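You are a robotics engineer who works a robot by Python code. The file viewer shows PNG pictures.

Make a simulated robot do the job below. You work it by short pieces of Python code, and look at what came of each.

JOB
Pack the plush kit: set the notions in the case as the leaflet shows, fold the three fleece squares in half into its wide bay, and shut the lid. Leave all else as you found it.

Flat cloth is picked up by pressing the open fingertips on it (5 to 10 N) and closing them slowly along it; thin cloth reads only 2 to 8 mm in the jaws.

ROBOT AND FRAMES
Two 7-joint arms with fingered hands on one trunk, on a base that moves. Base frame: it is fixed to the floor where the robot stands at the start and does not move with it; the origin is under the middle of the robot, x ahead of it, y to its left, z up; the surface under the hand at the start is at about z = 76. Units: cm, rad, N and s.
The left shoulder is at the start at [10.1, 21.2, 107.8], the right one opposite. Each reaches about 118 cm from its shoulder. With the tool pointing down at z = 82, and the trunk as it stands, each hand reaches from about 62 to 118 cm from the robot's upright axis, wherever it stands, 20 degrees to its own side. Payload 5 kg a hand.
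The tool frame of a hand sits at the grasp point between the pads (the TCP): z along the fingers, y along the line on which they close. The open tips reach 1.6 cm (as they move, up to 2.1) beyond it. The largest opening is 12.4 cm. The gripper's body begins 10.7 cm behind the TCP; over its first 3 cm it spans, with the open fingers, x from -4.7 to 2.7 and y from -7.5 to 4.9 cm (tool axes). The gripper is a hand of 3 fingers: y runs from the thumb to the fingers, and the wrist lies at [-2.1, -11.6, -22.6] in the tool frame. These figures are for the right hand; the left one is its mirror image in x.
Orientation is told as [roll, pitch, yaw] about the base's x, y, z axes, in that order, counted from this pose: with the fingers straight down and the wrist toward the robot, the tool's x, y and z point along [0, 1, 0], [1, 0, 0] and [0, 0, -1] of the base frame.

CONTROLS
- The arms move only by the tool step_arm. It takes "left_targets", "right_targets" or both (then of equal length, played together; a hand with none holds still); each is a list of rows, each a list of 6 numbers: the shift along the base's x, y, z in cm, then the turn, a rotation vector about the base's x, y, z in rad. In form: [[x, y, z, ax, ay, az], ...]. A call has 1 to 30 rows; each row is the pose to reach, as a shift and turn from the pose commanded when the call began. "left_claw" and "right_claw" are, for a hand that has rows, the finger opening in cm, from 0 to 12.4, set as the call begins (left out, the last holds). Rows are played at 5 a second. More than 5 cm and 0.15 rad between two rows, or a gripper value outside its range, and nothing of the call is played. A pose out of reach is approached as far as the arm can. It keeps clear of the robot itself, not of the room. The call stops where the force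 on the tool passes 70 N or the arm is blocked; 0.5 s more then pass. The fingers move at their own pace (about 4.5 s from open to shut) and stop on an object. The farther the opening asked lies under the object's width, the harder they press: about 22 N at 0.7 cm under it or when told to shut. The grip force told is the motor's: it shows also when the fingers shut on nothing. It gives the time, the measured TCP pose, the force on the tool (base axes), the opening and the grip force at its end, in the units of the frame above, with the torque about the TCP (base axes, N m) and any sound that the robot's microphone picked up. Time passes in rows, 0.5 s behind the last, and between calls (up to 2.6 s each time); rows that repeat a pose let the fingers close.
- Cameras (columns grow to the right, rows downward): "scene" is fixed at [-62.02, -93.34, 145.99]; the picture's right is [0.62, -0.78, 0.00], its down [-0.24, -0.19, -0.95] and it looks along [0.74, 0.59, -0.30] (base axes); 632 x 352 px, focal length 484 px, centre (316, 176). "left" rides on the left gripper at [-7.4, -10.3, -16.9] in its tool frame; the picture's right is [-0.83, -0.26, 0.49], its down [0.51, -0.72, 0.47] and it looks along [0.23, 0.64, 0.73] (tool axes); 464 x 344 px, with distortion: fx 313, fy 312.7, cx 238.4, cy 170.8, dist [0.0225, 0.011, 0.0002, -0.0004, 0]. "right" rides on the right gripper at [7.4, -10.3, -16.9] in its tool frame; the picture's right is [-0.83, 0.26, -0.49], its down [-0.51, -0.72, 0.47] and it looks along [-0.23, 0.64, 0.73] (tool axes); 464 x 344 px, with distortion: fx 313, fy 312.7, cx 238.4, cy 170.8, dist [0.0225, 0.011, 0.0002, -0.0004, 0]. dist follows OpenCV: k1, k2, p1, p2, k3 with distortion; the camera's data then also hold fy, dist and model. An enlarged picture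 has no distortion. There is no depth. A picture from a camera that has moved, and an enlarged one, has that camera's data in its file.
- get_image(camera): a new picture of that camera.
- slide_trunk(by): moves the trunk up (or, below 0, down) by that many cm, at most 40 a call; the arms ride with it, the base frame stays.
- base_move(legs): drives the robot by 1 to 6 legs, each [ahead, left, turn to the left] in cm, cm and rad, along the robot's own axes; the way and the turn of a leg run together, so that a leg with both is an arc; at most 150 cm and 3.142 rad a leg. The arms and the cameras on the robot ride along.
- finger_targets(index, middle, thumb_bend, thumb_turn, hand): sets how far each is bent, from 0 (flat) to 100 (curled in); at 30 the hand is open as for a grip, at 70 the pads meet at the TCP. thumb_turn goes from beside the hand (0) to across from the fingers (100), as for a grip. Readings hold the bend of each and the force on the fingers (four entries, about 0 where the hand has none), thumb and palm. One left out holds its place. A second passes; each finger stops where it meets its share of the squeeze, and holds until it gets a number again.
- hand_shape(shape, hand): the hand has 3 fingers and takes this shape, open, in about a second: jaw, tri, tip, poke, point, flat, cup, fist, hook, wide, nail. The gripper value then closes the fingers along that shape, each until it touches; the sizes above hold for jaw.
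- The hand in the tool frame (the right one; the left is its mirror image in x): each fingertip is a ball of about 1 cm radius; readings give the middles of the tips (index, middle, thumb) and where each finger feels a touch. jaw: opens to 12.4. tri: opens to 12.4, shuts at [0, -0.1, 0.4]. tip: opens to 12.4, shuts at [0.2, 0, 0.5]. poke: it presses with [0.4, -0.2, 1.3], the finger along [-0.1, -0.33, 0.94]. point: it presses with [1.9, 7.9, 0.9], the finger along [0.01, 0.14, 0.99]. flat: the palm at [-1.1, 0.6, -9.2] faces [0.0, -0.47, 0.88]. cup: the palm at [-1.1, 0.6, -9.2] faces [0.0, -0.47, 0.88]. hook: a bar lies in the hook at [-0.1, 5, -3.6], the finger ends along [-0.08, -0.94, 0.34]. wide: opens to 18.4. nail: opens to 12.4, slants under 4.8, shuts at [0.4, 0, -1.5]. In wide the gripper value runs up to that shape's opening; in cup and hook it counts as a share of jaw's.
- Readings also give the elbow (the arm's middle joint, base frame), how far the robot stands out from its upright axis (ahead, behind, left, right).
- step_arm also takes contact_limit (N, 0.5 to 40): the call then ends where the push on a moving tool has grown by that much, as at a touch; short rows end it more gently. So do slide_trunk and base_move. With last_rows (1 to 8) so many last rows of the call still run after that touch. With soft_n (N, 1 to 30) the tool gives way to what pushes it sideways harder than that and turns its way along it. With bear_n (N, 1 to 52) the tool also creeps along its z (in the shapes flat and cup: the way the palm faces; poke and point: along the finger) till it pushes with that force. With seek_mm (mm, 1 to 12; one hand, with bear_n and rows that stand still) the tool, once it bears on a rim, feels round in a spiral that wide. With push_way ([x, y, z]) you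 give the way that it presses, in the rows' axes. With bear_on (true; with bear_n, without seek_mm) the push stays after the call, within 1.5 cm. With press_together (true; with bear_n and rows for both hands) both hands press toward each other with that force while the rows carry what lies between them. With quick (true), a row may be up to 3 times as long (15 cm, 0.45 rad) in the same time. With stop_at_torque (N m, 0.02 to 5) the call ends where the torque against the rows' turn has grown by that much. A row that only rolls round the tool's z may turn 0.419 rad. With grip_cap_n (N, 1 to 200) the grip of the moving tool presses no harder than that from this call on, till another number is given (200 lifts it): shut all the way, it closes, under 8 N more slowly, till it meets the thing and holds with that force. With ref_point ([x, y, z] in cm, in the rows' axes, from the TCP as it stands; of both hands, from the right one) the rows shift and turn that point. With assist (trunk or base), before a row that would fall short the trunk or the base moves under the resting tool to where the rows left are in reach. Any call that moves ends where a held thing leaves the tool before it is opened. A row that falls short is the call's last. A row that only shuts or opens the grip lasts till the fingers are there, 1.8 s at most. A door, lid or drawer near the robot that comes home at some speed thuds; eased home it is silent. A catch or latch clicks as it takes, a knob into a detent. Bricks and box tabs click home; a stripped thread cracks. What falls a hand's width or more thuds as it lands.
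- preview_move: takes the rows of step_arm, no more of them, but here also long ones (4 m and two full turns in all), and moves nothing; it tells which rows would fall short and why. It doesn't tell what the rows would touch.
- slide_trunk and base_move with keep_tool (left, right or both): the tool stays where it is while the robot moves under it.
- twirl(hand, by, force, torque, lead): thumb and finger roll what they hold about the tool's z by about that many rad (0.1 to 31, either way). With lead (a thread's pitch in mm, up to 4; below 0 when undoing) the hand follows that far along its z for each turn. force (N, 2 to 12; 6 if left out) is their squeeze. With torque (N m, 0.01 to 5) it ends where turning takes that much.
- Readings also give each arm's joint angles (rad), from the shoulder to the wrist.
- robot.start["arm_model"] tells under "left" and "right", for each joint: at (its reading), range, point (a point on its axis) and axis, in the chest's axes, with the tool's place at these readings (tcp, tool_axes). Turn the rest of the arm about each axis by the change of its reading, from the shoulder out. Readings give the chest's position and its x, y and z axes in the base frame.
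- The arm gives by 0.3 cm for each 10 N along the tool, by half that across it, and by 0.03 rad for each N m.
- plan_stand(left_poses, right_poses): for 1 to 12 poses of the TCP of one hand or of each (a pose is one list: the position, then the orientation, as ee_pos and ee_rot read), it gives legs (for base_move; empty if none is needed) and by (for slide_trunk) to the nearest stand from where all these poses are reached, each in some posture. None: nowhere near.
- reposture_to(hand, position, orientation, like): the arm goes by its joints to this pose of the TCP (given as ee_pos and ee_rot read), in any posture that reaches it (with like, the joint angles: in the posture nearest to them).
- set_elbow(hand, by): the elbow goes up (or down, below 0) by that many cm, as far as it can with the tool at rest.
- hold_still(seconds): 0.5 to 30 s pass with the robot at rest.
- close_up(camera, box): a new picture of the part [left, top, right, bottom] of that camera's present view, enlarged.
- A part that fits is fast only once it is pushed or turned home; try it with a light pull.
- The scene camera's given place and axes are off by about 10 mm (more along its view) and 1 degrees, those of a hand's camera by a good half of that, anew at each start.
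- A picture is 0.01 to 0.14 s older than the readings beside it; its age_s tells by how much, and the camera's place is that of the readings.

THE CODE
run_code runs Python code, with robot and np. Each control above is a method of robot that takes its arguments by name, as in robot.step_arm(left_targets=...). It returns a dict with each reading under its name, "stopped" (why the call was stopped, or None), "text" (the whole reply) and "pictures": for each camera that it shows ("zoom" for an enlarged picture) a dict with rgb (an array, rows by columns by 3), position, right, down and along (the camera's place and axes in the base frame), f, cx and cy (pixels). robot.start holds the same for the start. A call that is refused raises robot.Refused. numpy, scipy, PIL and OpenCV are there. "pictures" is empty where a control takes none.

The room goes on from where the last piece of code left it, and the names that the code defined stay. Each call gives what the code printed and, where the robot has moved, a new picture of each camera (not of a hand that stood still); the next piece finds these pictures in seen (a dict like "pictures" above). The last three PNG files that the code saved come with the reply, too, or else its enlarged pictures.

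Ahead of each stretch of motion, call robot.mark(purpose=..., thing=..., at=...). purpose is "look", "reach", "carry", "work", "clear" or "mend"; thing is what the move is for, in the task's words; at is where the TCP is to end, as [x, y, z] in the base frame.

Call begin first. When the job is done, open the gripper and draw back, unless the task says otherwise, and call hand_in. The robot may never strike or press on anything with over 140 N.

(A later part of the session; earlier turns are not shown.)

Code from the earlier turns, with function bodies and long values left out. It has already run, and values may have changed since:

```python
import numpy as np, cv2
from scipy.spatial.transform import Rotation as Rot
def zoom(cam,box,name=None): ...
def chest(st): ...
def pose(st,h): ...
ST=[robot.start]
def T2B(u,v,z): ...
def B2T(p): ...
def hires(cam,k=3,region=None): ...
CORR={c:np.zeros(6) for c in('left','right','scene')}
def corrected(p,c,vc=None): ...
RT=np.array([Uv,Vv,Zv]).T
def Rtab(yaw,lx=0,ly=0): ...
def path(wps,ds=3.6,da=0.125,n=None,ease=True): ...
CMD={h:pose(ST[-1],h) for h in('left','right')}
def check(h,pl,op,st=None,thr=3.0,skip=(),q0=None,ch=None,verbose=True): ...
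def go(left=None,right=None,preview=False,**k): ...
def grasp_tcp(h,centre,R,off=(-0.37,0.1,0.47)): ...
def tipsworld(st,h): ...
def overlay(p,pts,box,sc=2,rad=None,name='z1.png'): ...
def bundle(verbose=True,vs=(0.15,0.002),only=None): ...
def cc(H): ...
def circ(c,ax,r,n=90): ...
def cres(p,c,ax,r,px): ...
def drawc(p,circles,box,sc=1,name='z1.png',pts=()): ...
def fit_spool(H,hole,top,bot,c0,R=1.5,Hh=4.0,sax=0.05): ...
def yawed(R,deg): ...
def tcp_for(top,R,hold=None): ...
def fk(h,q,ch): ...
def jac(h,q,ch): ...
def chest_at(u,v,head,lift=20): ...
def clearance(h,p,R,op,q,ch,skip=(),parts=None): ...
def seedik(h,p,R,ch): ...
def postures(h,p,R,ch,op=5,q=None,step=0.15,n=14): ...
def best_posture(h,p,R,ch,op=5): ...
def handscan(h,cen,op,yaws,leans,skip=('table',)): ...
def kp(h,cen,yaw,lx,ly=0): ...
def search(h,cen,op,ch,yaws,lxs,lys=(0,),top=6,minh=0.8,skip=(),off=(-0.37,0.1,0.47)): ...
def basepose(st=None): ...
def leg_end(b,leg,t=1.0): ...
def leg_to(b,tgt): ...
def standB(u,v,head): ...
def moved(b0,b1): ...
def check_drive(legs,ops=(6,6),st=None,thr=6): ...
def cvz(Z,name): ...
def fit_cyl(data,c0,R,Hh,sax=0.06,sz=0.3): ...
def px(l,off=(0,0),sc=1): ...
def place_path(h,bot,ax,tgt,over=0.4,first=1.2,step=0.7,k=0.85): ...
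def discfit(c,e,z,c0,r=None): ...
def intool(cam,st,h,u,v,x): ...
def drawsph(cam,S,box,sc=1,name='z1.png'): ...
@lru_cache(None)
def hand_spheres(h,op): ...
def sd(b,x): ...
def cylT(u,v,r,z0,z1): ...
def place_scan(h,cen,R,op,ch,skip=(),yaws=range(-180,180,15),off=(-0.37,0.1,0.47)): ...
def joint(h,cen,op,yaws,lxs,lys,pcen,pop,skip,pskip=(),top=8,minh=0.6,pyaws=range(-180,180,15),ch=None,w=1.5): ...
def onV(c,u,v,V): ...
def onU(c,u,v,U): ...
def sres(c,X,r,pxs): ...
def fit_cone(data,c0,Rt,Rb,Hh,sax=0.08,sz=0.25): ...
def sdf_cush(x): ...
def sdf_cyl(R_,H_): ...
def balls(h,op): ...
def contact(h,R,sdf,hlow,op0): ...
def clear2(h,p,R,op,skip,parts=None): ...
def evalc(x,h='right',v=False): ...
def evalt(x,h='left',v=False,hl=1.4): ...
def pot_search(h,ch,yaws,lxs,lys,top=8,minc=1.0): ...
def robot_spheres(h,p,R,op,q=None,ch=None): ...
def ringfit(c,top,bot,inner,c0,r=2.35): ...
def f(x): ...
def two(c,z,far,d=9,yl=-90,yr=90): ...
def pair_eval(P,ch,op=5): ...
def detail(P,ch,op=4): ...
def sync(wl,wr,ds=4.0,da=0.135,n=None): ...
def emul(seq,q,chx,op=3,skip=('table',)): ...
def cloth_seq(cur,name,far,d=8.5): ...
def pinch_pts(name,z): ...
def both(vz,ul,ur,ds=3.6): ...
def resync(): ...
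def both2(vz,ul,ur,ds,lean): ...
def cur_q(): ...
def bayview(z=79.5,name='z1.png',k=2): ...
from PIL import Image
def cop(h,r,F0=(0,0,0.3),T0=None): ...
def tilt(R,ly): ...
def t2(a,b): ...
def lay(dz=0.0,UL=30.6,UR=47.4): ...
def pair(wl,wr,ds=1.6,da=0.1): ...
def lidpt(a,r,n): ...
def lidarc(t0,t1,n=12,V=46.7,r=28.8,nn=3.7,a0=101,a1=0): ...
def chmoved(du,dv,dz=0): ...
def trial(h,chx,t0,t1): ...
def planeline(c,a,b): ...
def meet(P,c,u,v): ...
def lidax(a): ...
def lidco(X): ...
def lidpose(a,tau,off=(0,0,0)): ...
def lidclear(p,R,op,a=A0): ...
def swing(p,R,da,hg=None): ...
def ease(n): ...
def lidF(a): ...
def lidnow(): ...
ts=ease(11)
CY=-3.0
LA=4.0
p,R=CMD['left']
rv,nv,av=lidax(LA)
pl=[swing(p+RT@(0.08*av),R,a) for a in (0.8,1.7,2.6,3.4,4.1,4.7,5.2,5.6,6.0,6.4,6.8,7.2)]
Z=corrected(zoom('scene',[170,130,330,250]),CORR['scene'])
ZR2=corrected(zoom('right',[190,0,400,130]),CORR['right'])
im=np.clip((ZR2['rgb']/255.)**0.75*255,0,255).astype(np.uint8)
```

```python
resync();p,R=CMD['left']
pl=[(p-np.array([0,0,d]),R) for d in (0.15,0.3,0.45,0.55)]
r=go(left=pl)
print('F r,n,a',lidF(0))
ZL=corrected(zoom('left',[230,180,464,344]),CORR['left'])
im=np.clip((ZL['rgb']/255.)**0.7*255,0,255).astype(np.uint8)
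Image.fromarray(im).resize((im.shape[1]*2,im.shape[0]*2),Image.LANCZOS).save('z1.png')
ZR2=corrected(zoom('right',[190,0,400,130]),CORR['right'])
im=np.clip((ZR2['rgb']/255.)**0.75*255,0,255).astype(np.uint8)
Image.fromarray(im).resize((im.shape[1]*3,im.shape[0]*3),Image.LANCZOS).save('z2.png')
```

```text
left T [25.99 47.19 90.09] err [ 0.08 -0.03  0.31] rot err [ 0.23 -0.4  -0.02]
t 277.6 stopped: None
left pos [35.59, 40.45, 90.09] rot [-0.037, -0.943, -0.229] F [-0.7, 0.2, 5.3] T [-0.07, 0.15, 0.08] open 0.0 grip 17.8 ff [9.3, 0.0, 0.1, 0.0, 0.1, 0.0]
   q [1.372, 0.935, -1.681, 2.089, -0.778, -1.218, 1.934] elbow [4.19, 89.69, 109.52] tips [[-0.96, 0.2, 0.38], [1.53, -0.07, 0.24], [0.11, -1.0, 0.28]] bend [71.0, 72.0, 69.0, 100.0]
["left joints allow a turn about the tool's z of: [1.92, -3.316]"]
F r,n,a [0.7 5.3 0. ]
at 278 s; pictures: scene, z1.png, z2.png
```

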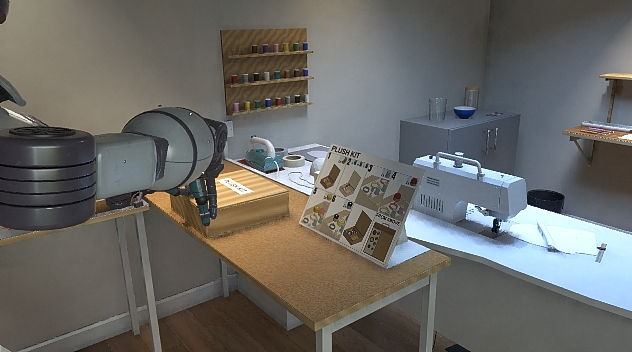

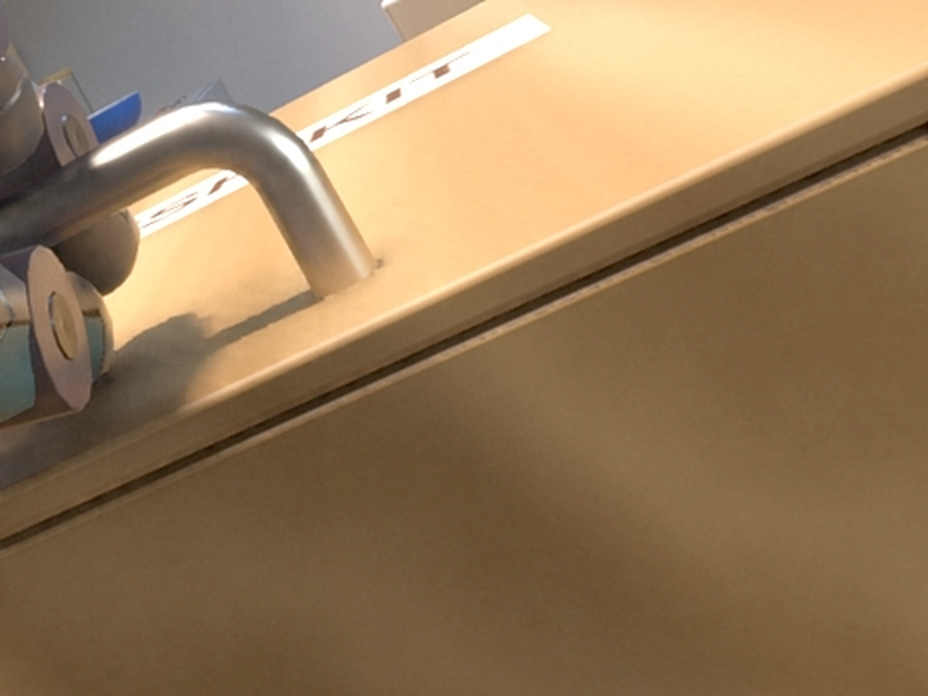

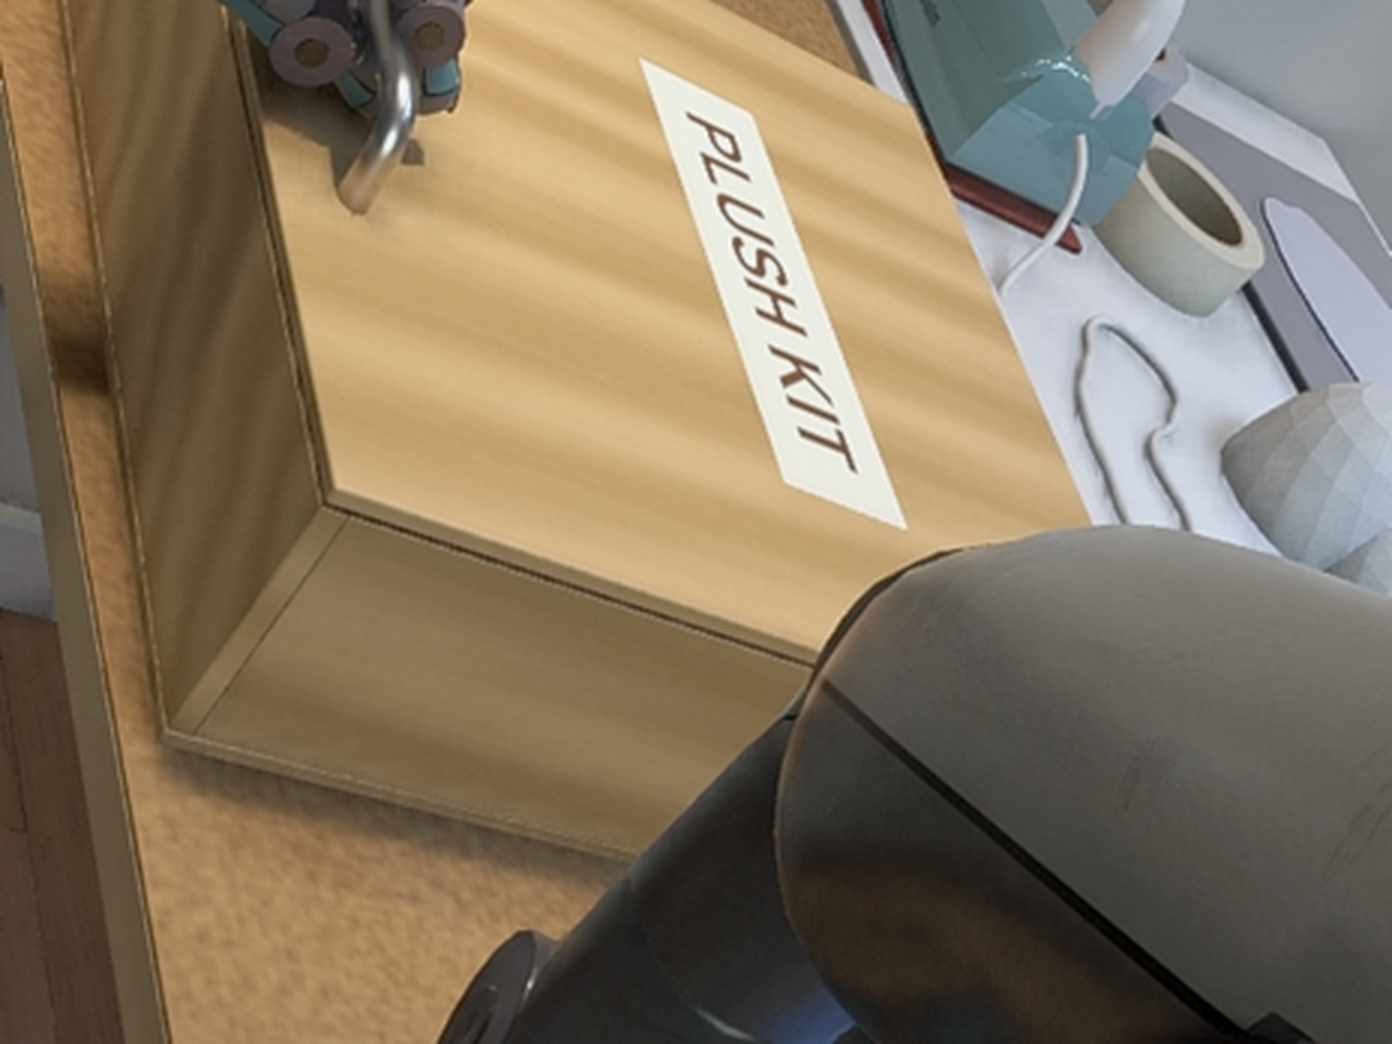

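```python
Z=corrected(zoom('scene',[210,185,300,220]),CORR['scene'])
im=np.clip((Z['rgb']/255.)**0.7*255,0,255).astype(np.uint8)
Image.fromarray(im).resize((im.shape[1]*3,im.shape[0]*3),Image.LANCZOS).save('z1.png')
ZR2=corrected(zoom('right',[230,55,320,110]),CORR['right'])
im=np.clip((ZR2['rgb']/255.)**0.75*255,0,255).astype(np.uint8)
Image.fromarray(im).resize((im.shape[1]*3,im.shape[0]*3),Image.LANCZOS).save('z2.png')
for s in ST[-6:]: print([l for l in s['text'].split('\n') if 'sound' in l.lower() or 'click' in l.lower() or 'thud' in l.lower()])
```

```text
[]
[]
[]
[]
[]
[]
at 278 s; pictures: z1.png, z2.png
```

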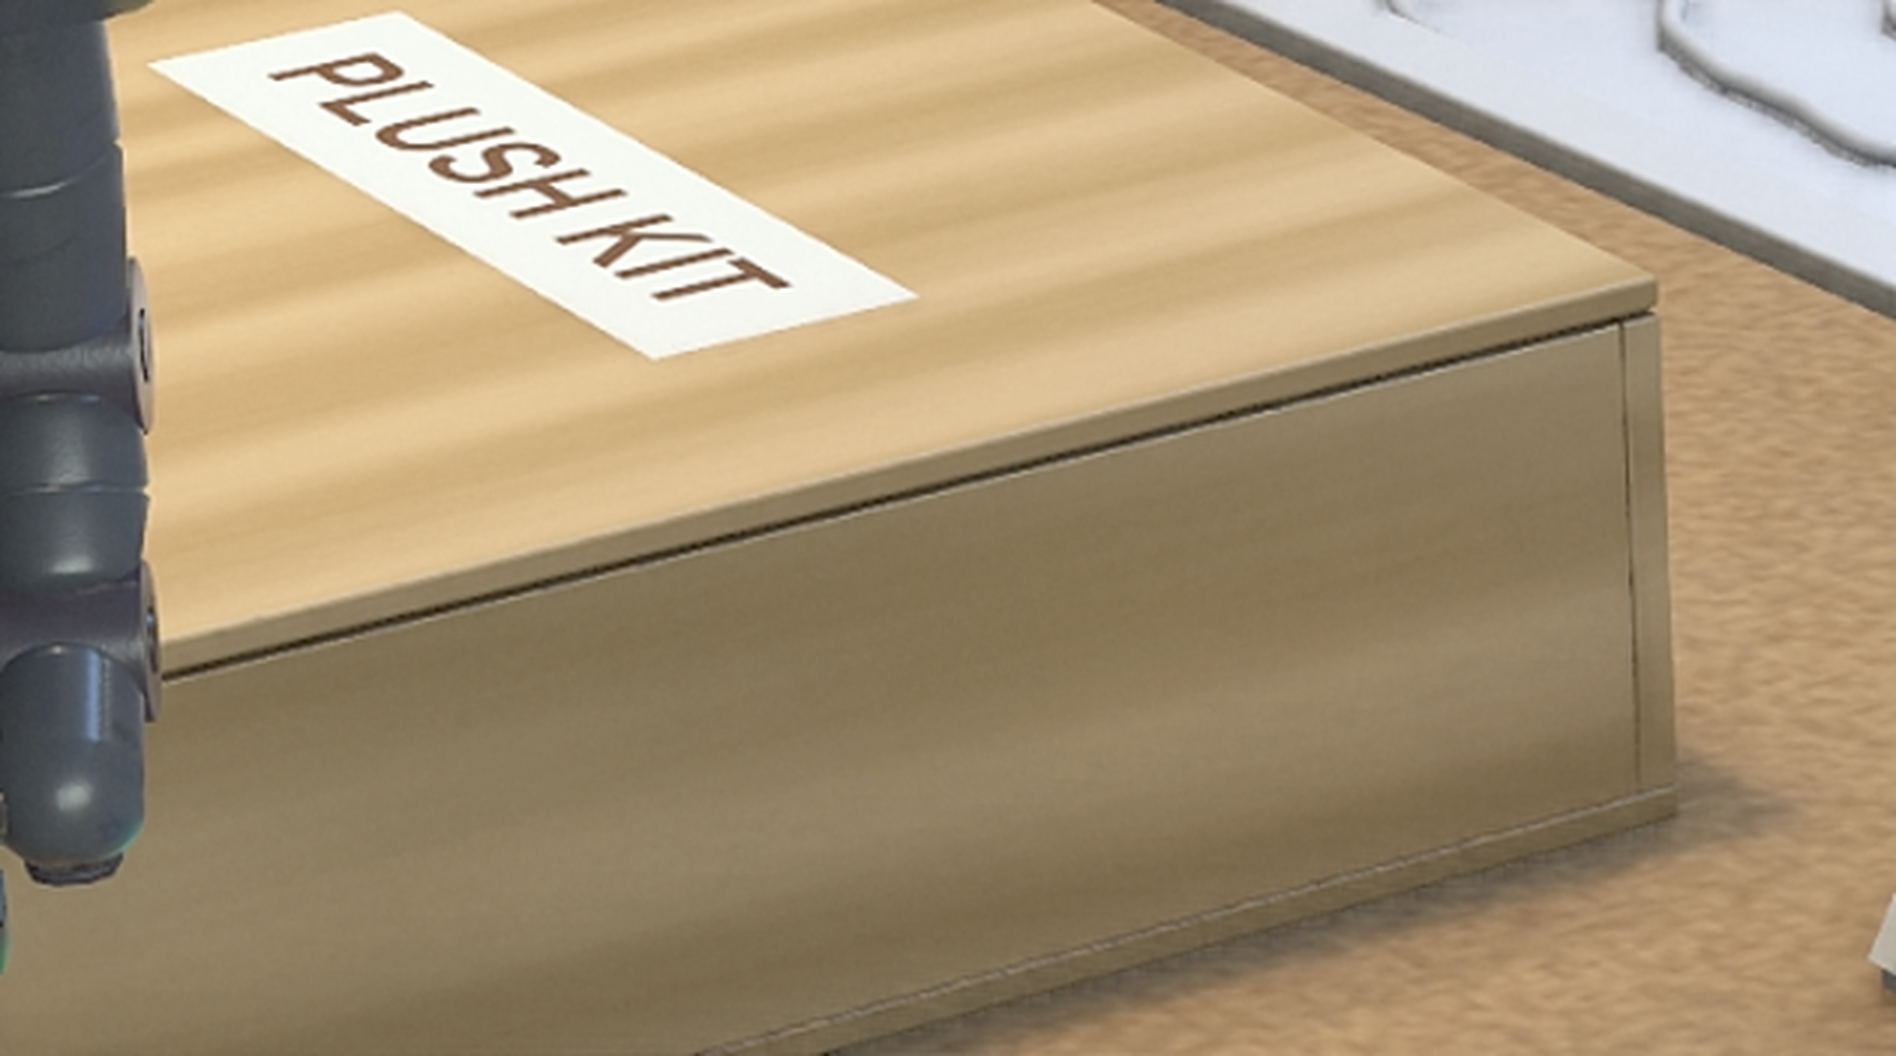

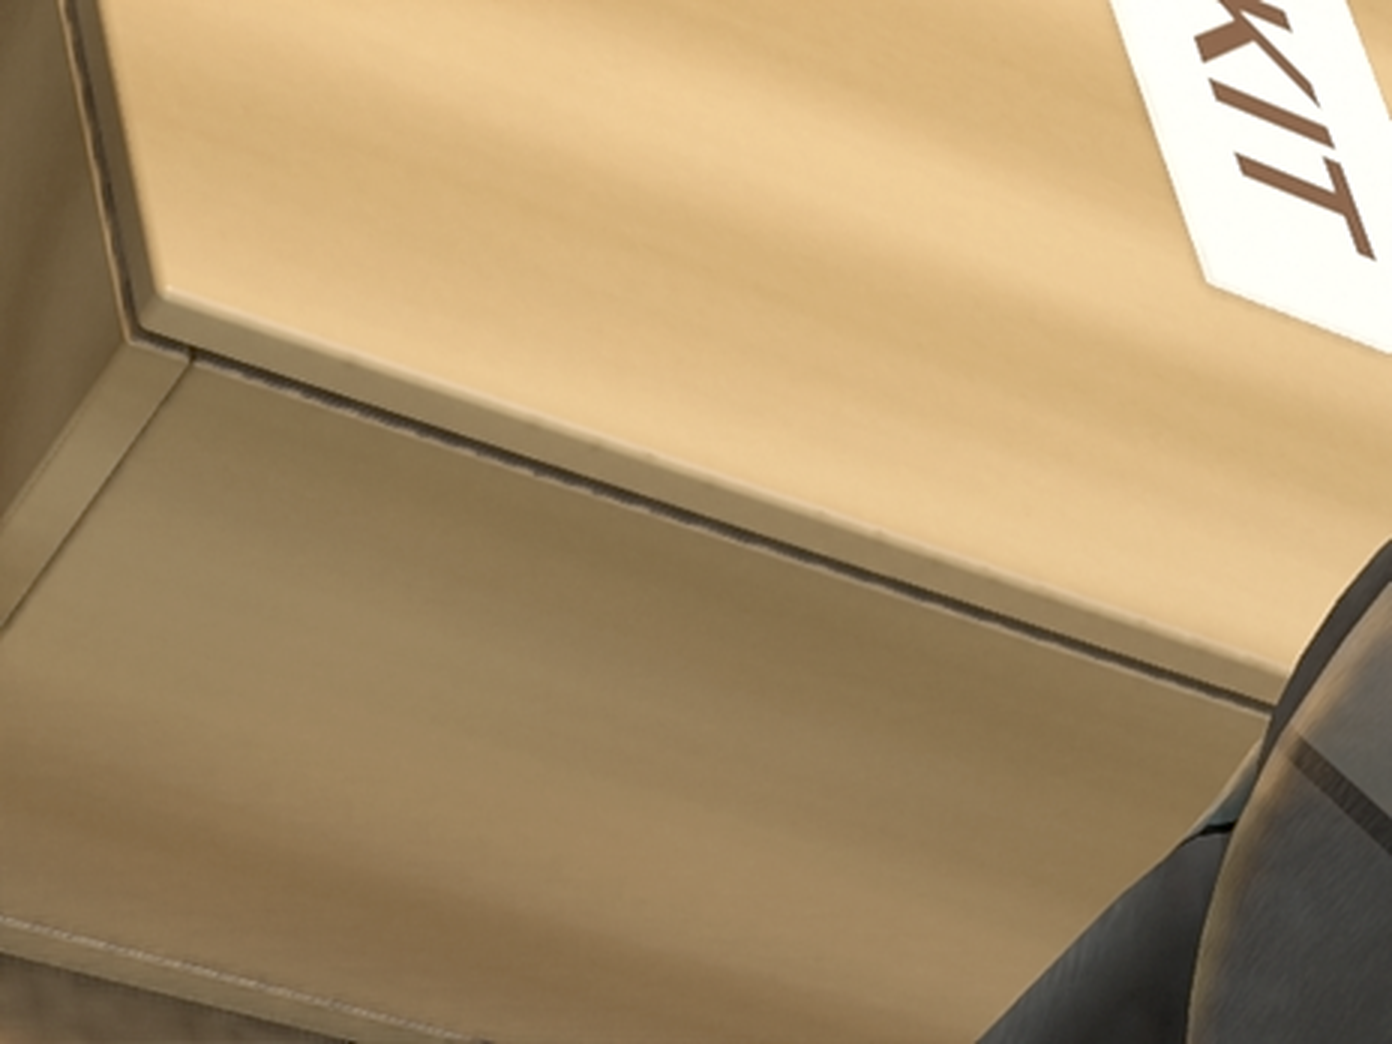

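```python
p,R=CMD['left'];pm=pose(ST[-1],'left')[0]
end=T2B(15.5,48.5,101.5)
robot.mark(purpose='clear',thing='handle of the lid',at=[float(x) for x in end])
pl=[(p+(pm-p)*s+R@np.array([0,y,z]),R) for s,y,z in((0.6,0,0),(1,0.05,-0.05),(1,0.15,-0.2),(1,0.25,-0.4))]
r=go(left=pl,left_claw=2.2)
print('F r,n,a',lidF(0))
ZL=corrected(zoom('left',[170,150,370,300]),CORR['left'])
Image.fromarray(ZL['rgb']).resize((ZL['rgb'].shape[1]*2,ZL['rgb'].shape[0]*2),Image.LANCZOS).save('z1.png')
ZR2=corrected(zoom('right',[215,0,285,50]),CORR['right'])
im=np.clip((ZR2['rgb']/255.)**0.75*255,0,255).astype(np.uint8)
Image.fromarray(im).resize((im.shape[1]*2,im.shape[0]*2),Image.LANCZOS).save('z2.png')
```

```text
left T [26.17 47.22 90.77] err [0.35 0.01 0.24] rot err [ 0.37 -0.58  0.11]
t 278.8 stopped: None
left pos [35.77, 40.44, 90.77] rot [-0.033, -0.946, -0.23] F [3.7, -0.2, 8.5] T [-0.01, 0.08, -0.02] open 1.96 grip 0.0 ff [0.0, 0.0, 0.0, 0.0, 9.5, 0.0]
   q [1.377, 0.939, -1.674, 2.096, -0.771, -1.215, 1.923] elbow [4.19, 89.81, 109.7] tips [[-0.89, 1.95, 0.59], [1.54, 1.59, 0.33], [0.01, -1.87, 0.16]] bend [63.0, 67.0, 62.0, 100.0]
["left joints allow a turn about the tool's z of: [1.92, -3.316]"]
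F r,n,a [-3.6  8.5  0.8]
at 279 s; pictures: scene, left, z1.png, z2.png
```

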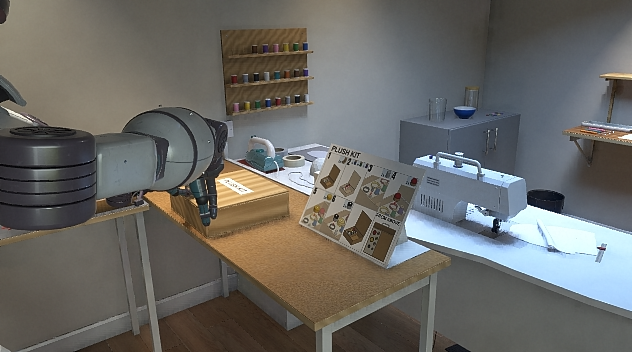

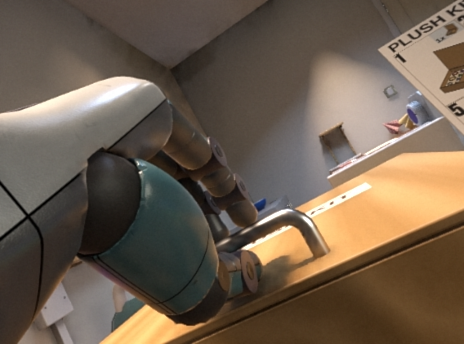

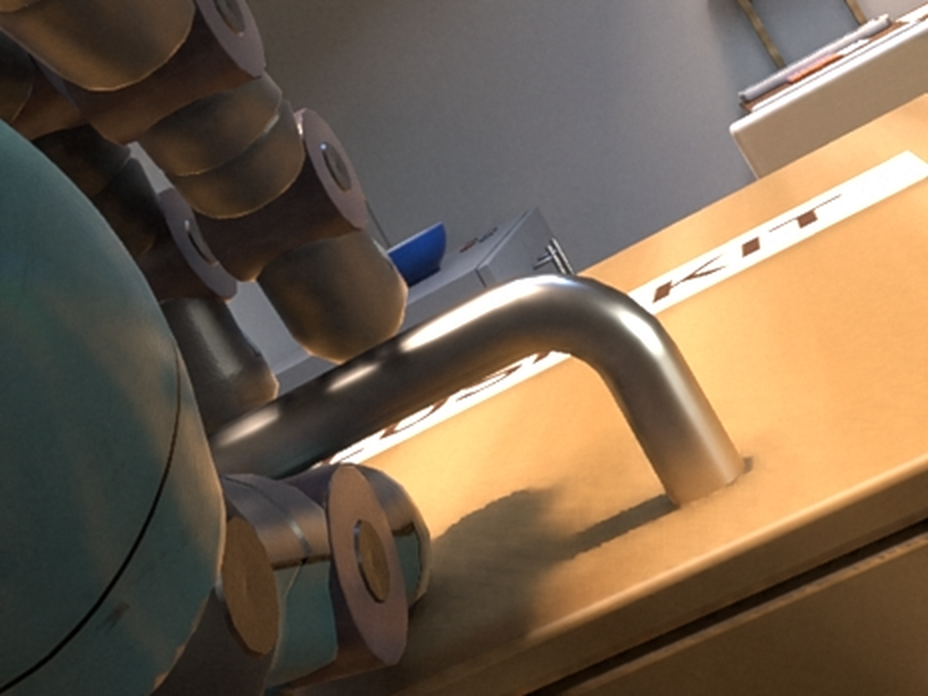

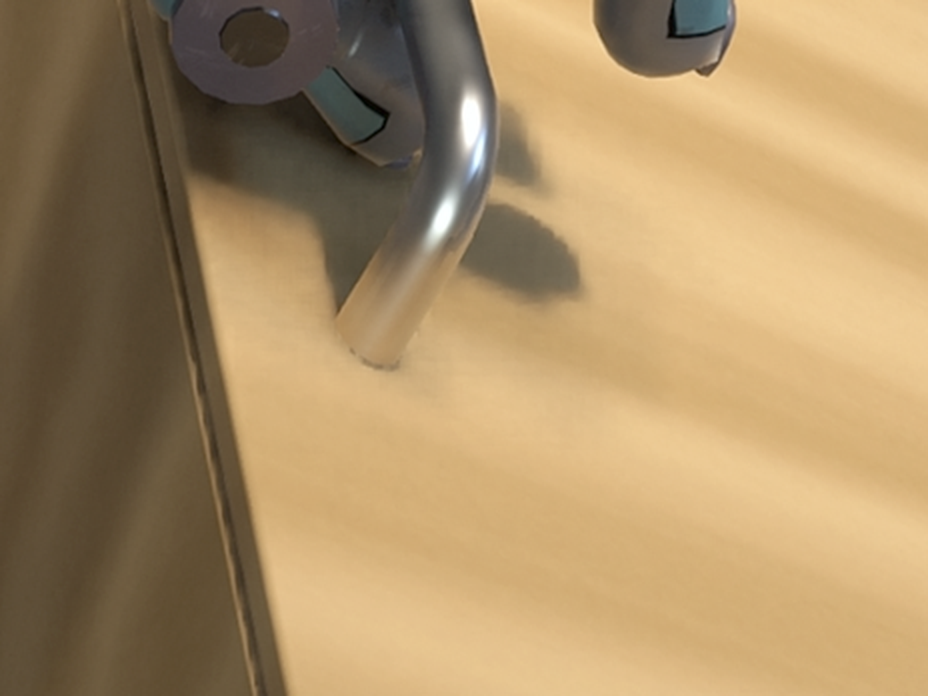

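```python
p,R=CMD['left'];pm=pose(ST[-1],'left')[0];b=B2T(pm)
wl=[(p,R),(T2B(b[0]-0.7,b[1],b[2]+0.55),R),(T2B(b[0]-2.2,b[1]+0.1,b[2]+1.7),R),(T2B(b[0]-5,b[1]+0.4,b[2]+4.5),R),(end,Rtab(-2,0,-45))]
pl=[(T2B(b[0]-0.45,b[1],b[2]+0.35),R),(T2B(b[0]-1.2,b[1],b[2]+0.95),R),(T2B(b[0]-2.3,b[1]+0.1,b[2]+1.8),R)]
pl+=path([pl[-1],wl[3],wl[4]],ds=2.0)
pr=[CMD['right']]*len(pl)
ch=chest(ST[-1]);check('left',pl,6,thr=2,skip=('lid','handle','table','floor'))
go(left=pl,preview=True)
r=go(left=pl,right=pr,left_claw=8,right_claw=8)
Z=corrected(zoom('scene',[150,130,330,250]),CORR['scene'])
Image.fromarray(Z['rgb']).resize((Z['rgb'].shape[1]*2,Z['rgb'].shape[0]*2),Image.LANCZOS).save('z1.png')
HL=cc(hires('left',2));HR=cc(hires('right',2))
Image.fromarray(np.hstack([HL['rgb'],HR['rgb']])).save('z2.png')
s0=robot.start['pictures']['scene']['rgb'];s1=robot.get_image(camera='scene')['pictures']['scene']['rgb']
Image.fromarray(np.vstack([s0,s1])).resize((1264,1408),Image.LANCZOS).save('z3.png')
```

```text
left 11 rows ikerr 0.069 {'wallF': (-0.7, 'tip', 0)} q [ 2.26  0.85 -2.53  2.44 -0.39 -1.5   2.18] elbowT [ -8.12  87.09 134.1 ]
['every row is in reach']
left T [ 15.66  48.47 101.33] err [ 0.16 -0.03 -0.17] rot err [ 0.36 -0.22 -0.2 ]
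right T [ 6.87 -0.41 99.57] err [ 0.01 -0.01  0.04] rot err [0. 0. 0.]
t 281.6 stopped: None
left pos [25.78, 43.93, 101.33] rot [0.009, -0.789, -0.263] F [0.0, -0.6, 0.2] T [0.05, 0.05, 0.08] open 7.96 grip 0.0 ff [0.0, 0.1, 0.1, 0.0, 0.0, 0.0]
   q [1.501, 1.127, -1.648, 2.499, -0.431, -1.318, 1.667] elbow [0.7, 95.69, 116.61] tips [[-0.77, 4.94, 0.49], [1.45, 4.86, 0.54], [0.01, -5.09, 0.36]] bend [44.0, 45.0, 44.0, 99.0]
right pos [6.62, -1.89, 99.57] rot [0.0, 0.003, 0.833] F [-0.3, -0.4, 0.1] T [0.05, -0.04, 0.0] open 7.76 grip 0.1 ff [0.1, 0.1, 0.0, 0.0, 0.0, 0.0]
   q [1.616, 1.573, -1.351, 2.278, 1.709, -0.852, -0.391] elbow [-39.01, -31.29, 127.41] tips [[0.86, 4.94, 0.51], [-1.67, 4.85, 0.49], [-0.02, -5.14, 0.4]] bend [44.0, 44.0, 46.0, 99.0]
["left joints allow a turn about the tool's z of: [1.745, -0.873]", "right joints allow a turn about the tool's z of: [0.873, -3.142]"]
at 282 s; pictures: scene, right, left, z1.png, z2.png, z3.png
```

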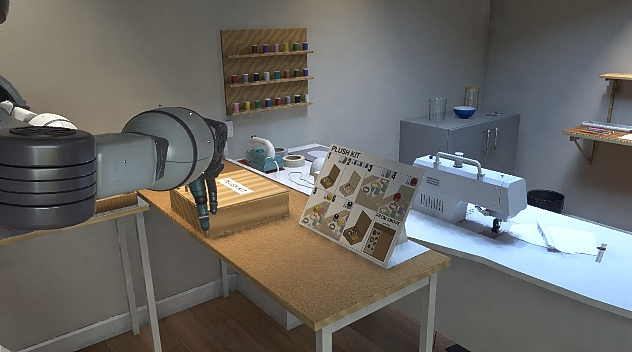

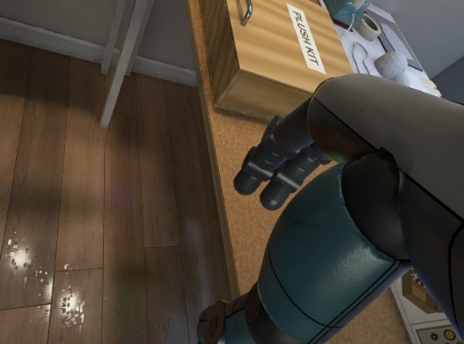

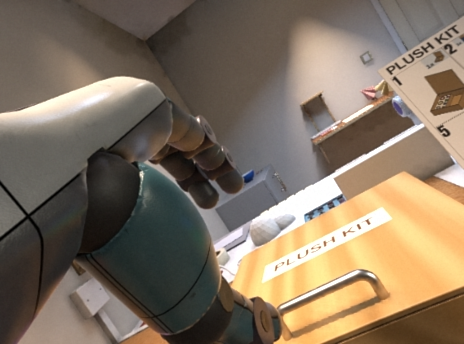

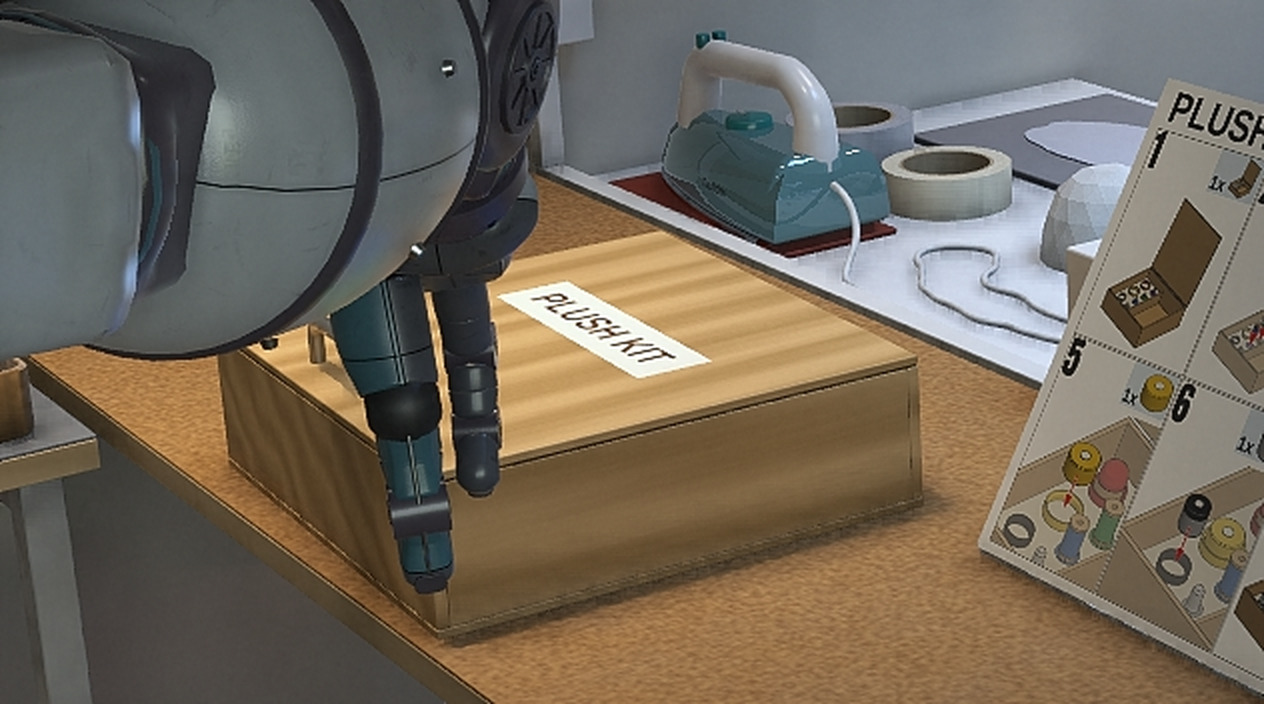

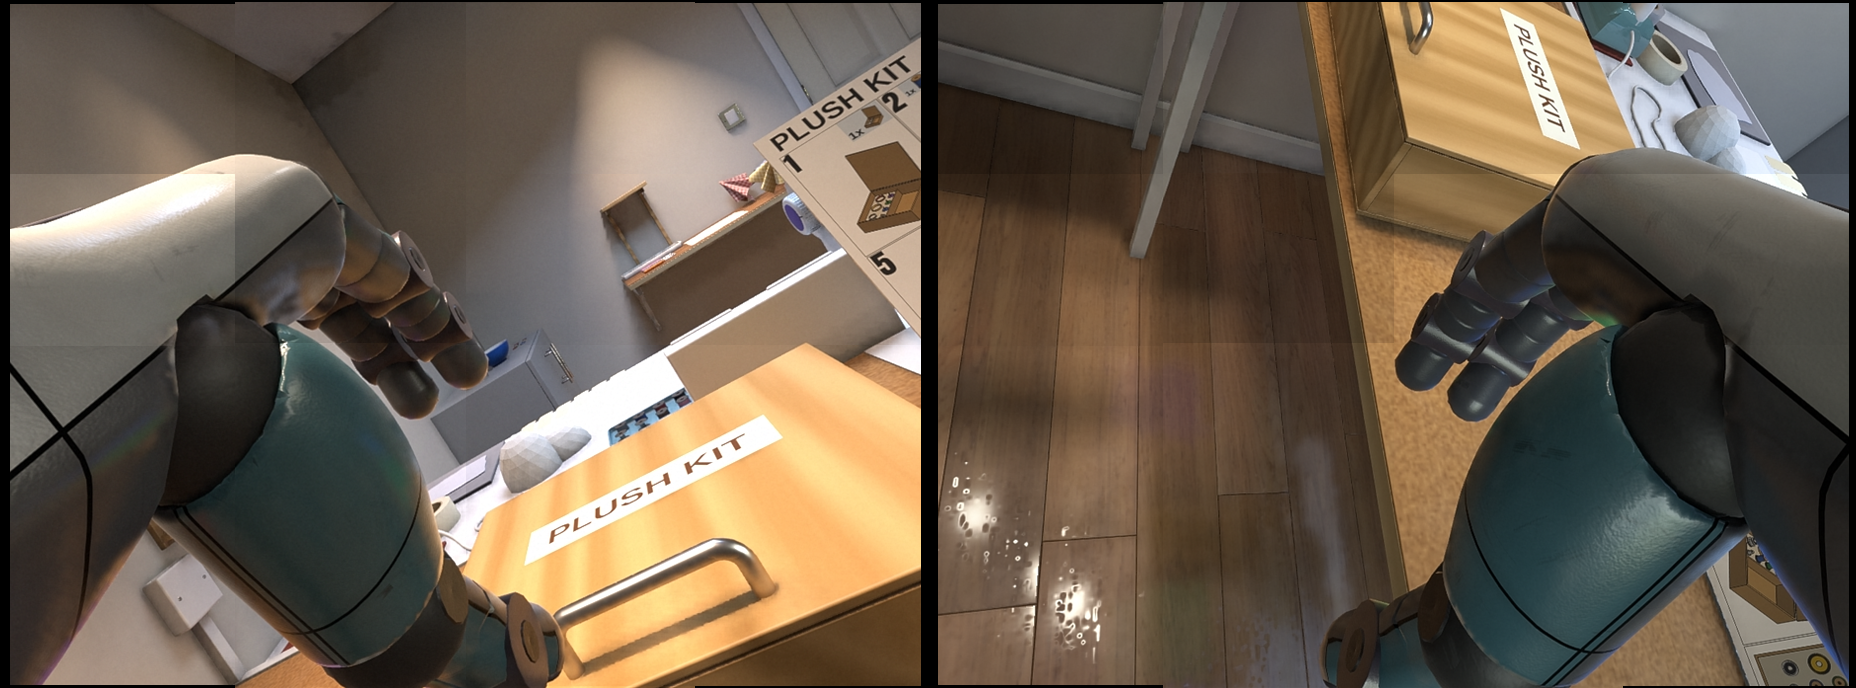

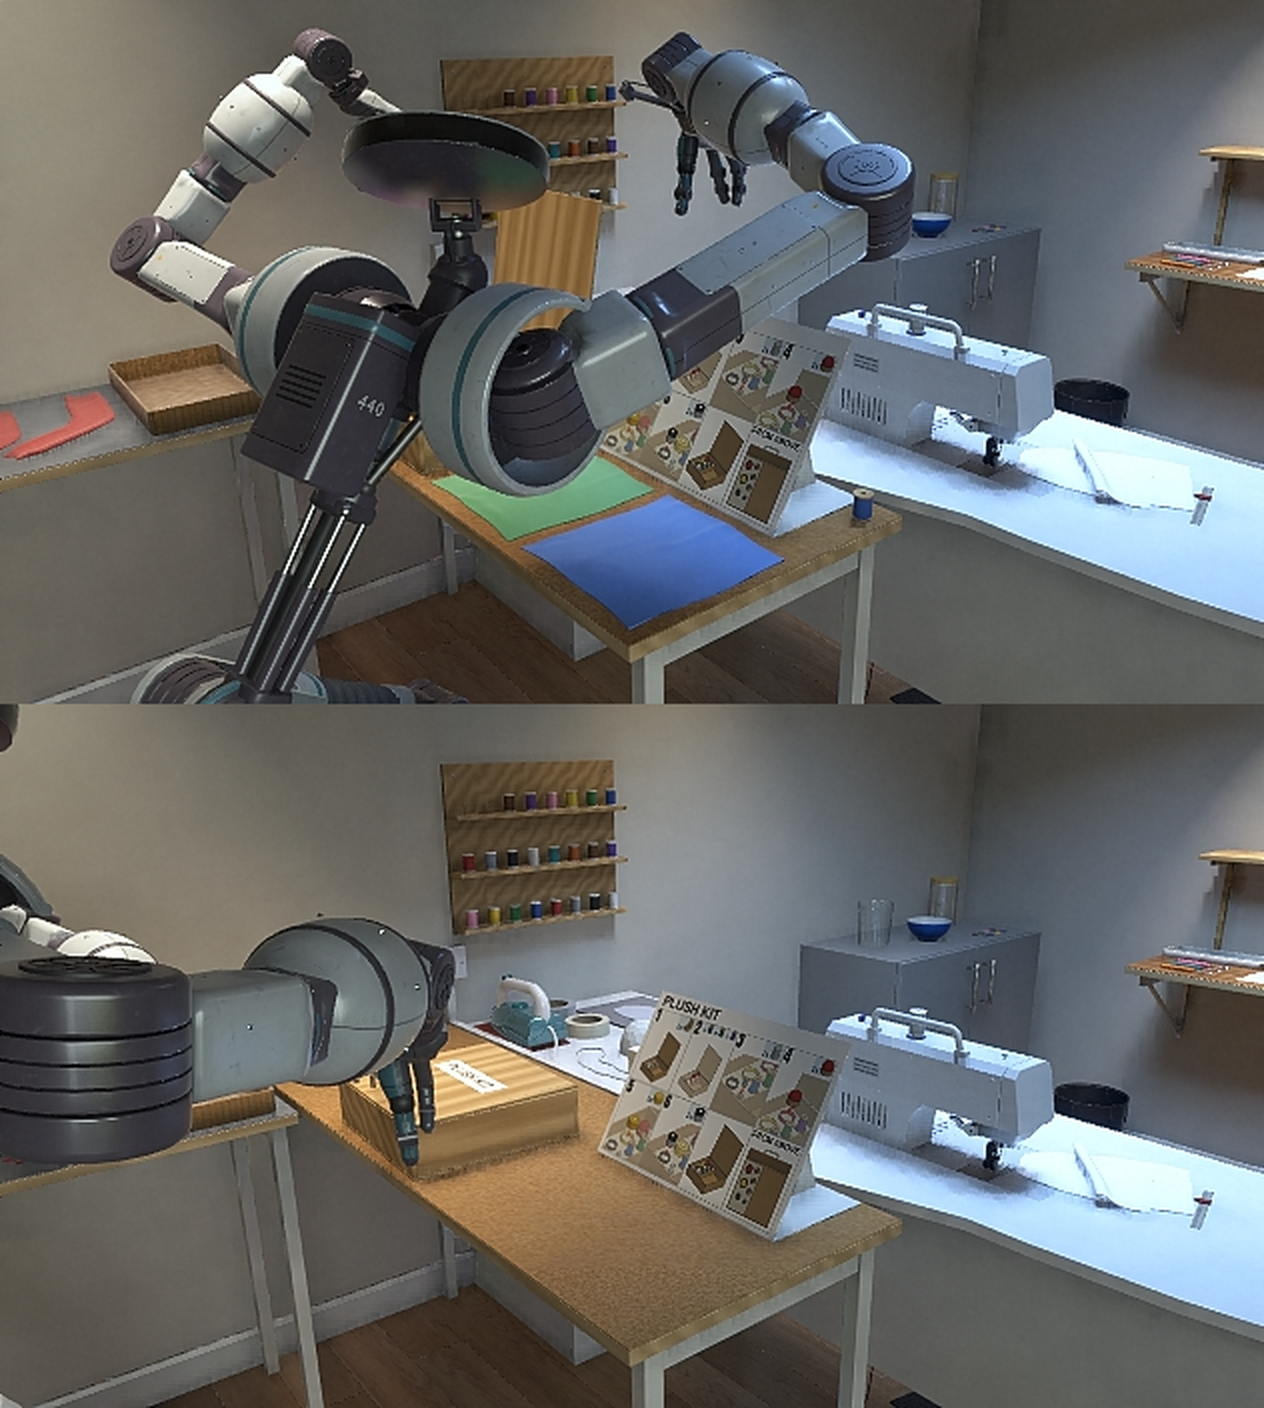

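Request:
hand_in()

```text
Handed in.
```

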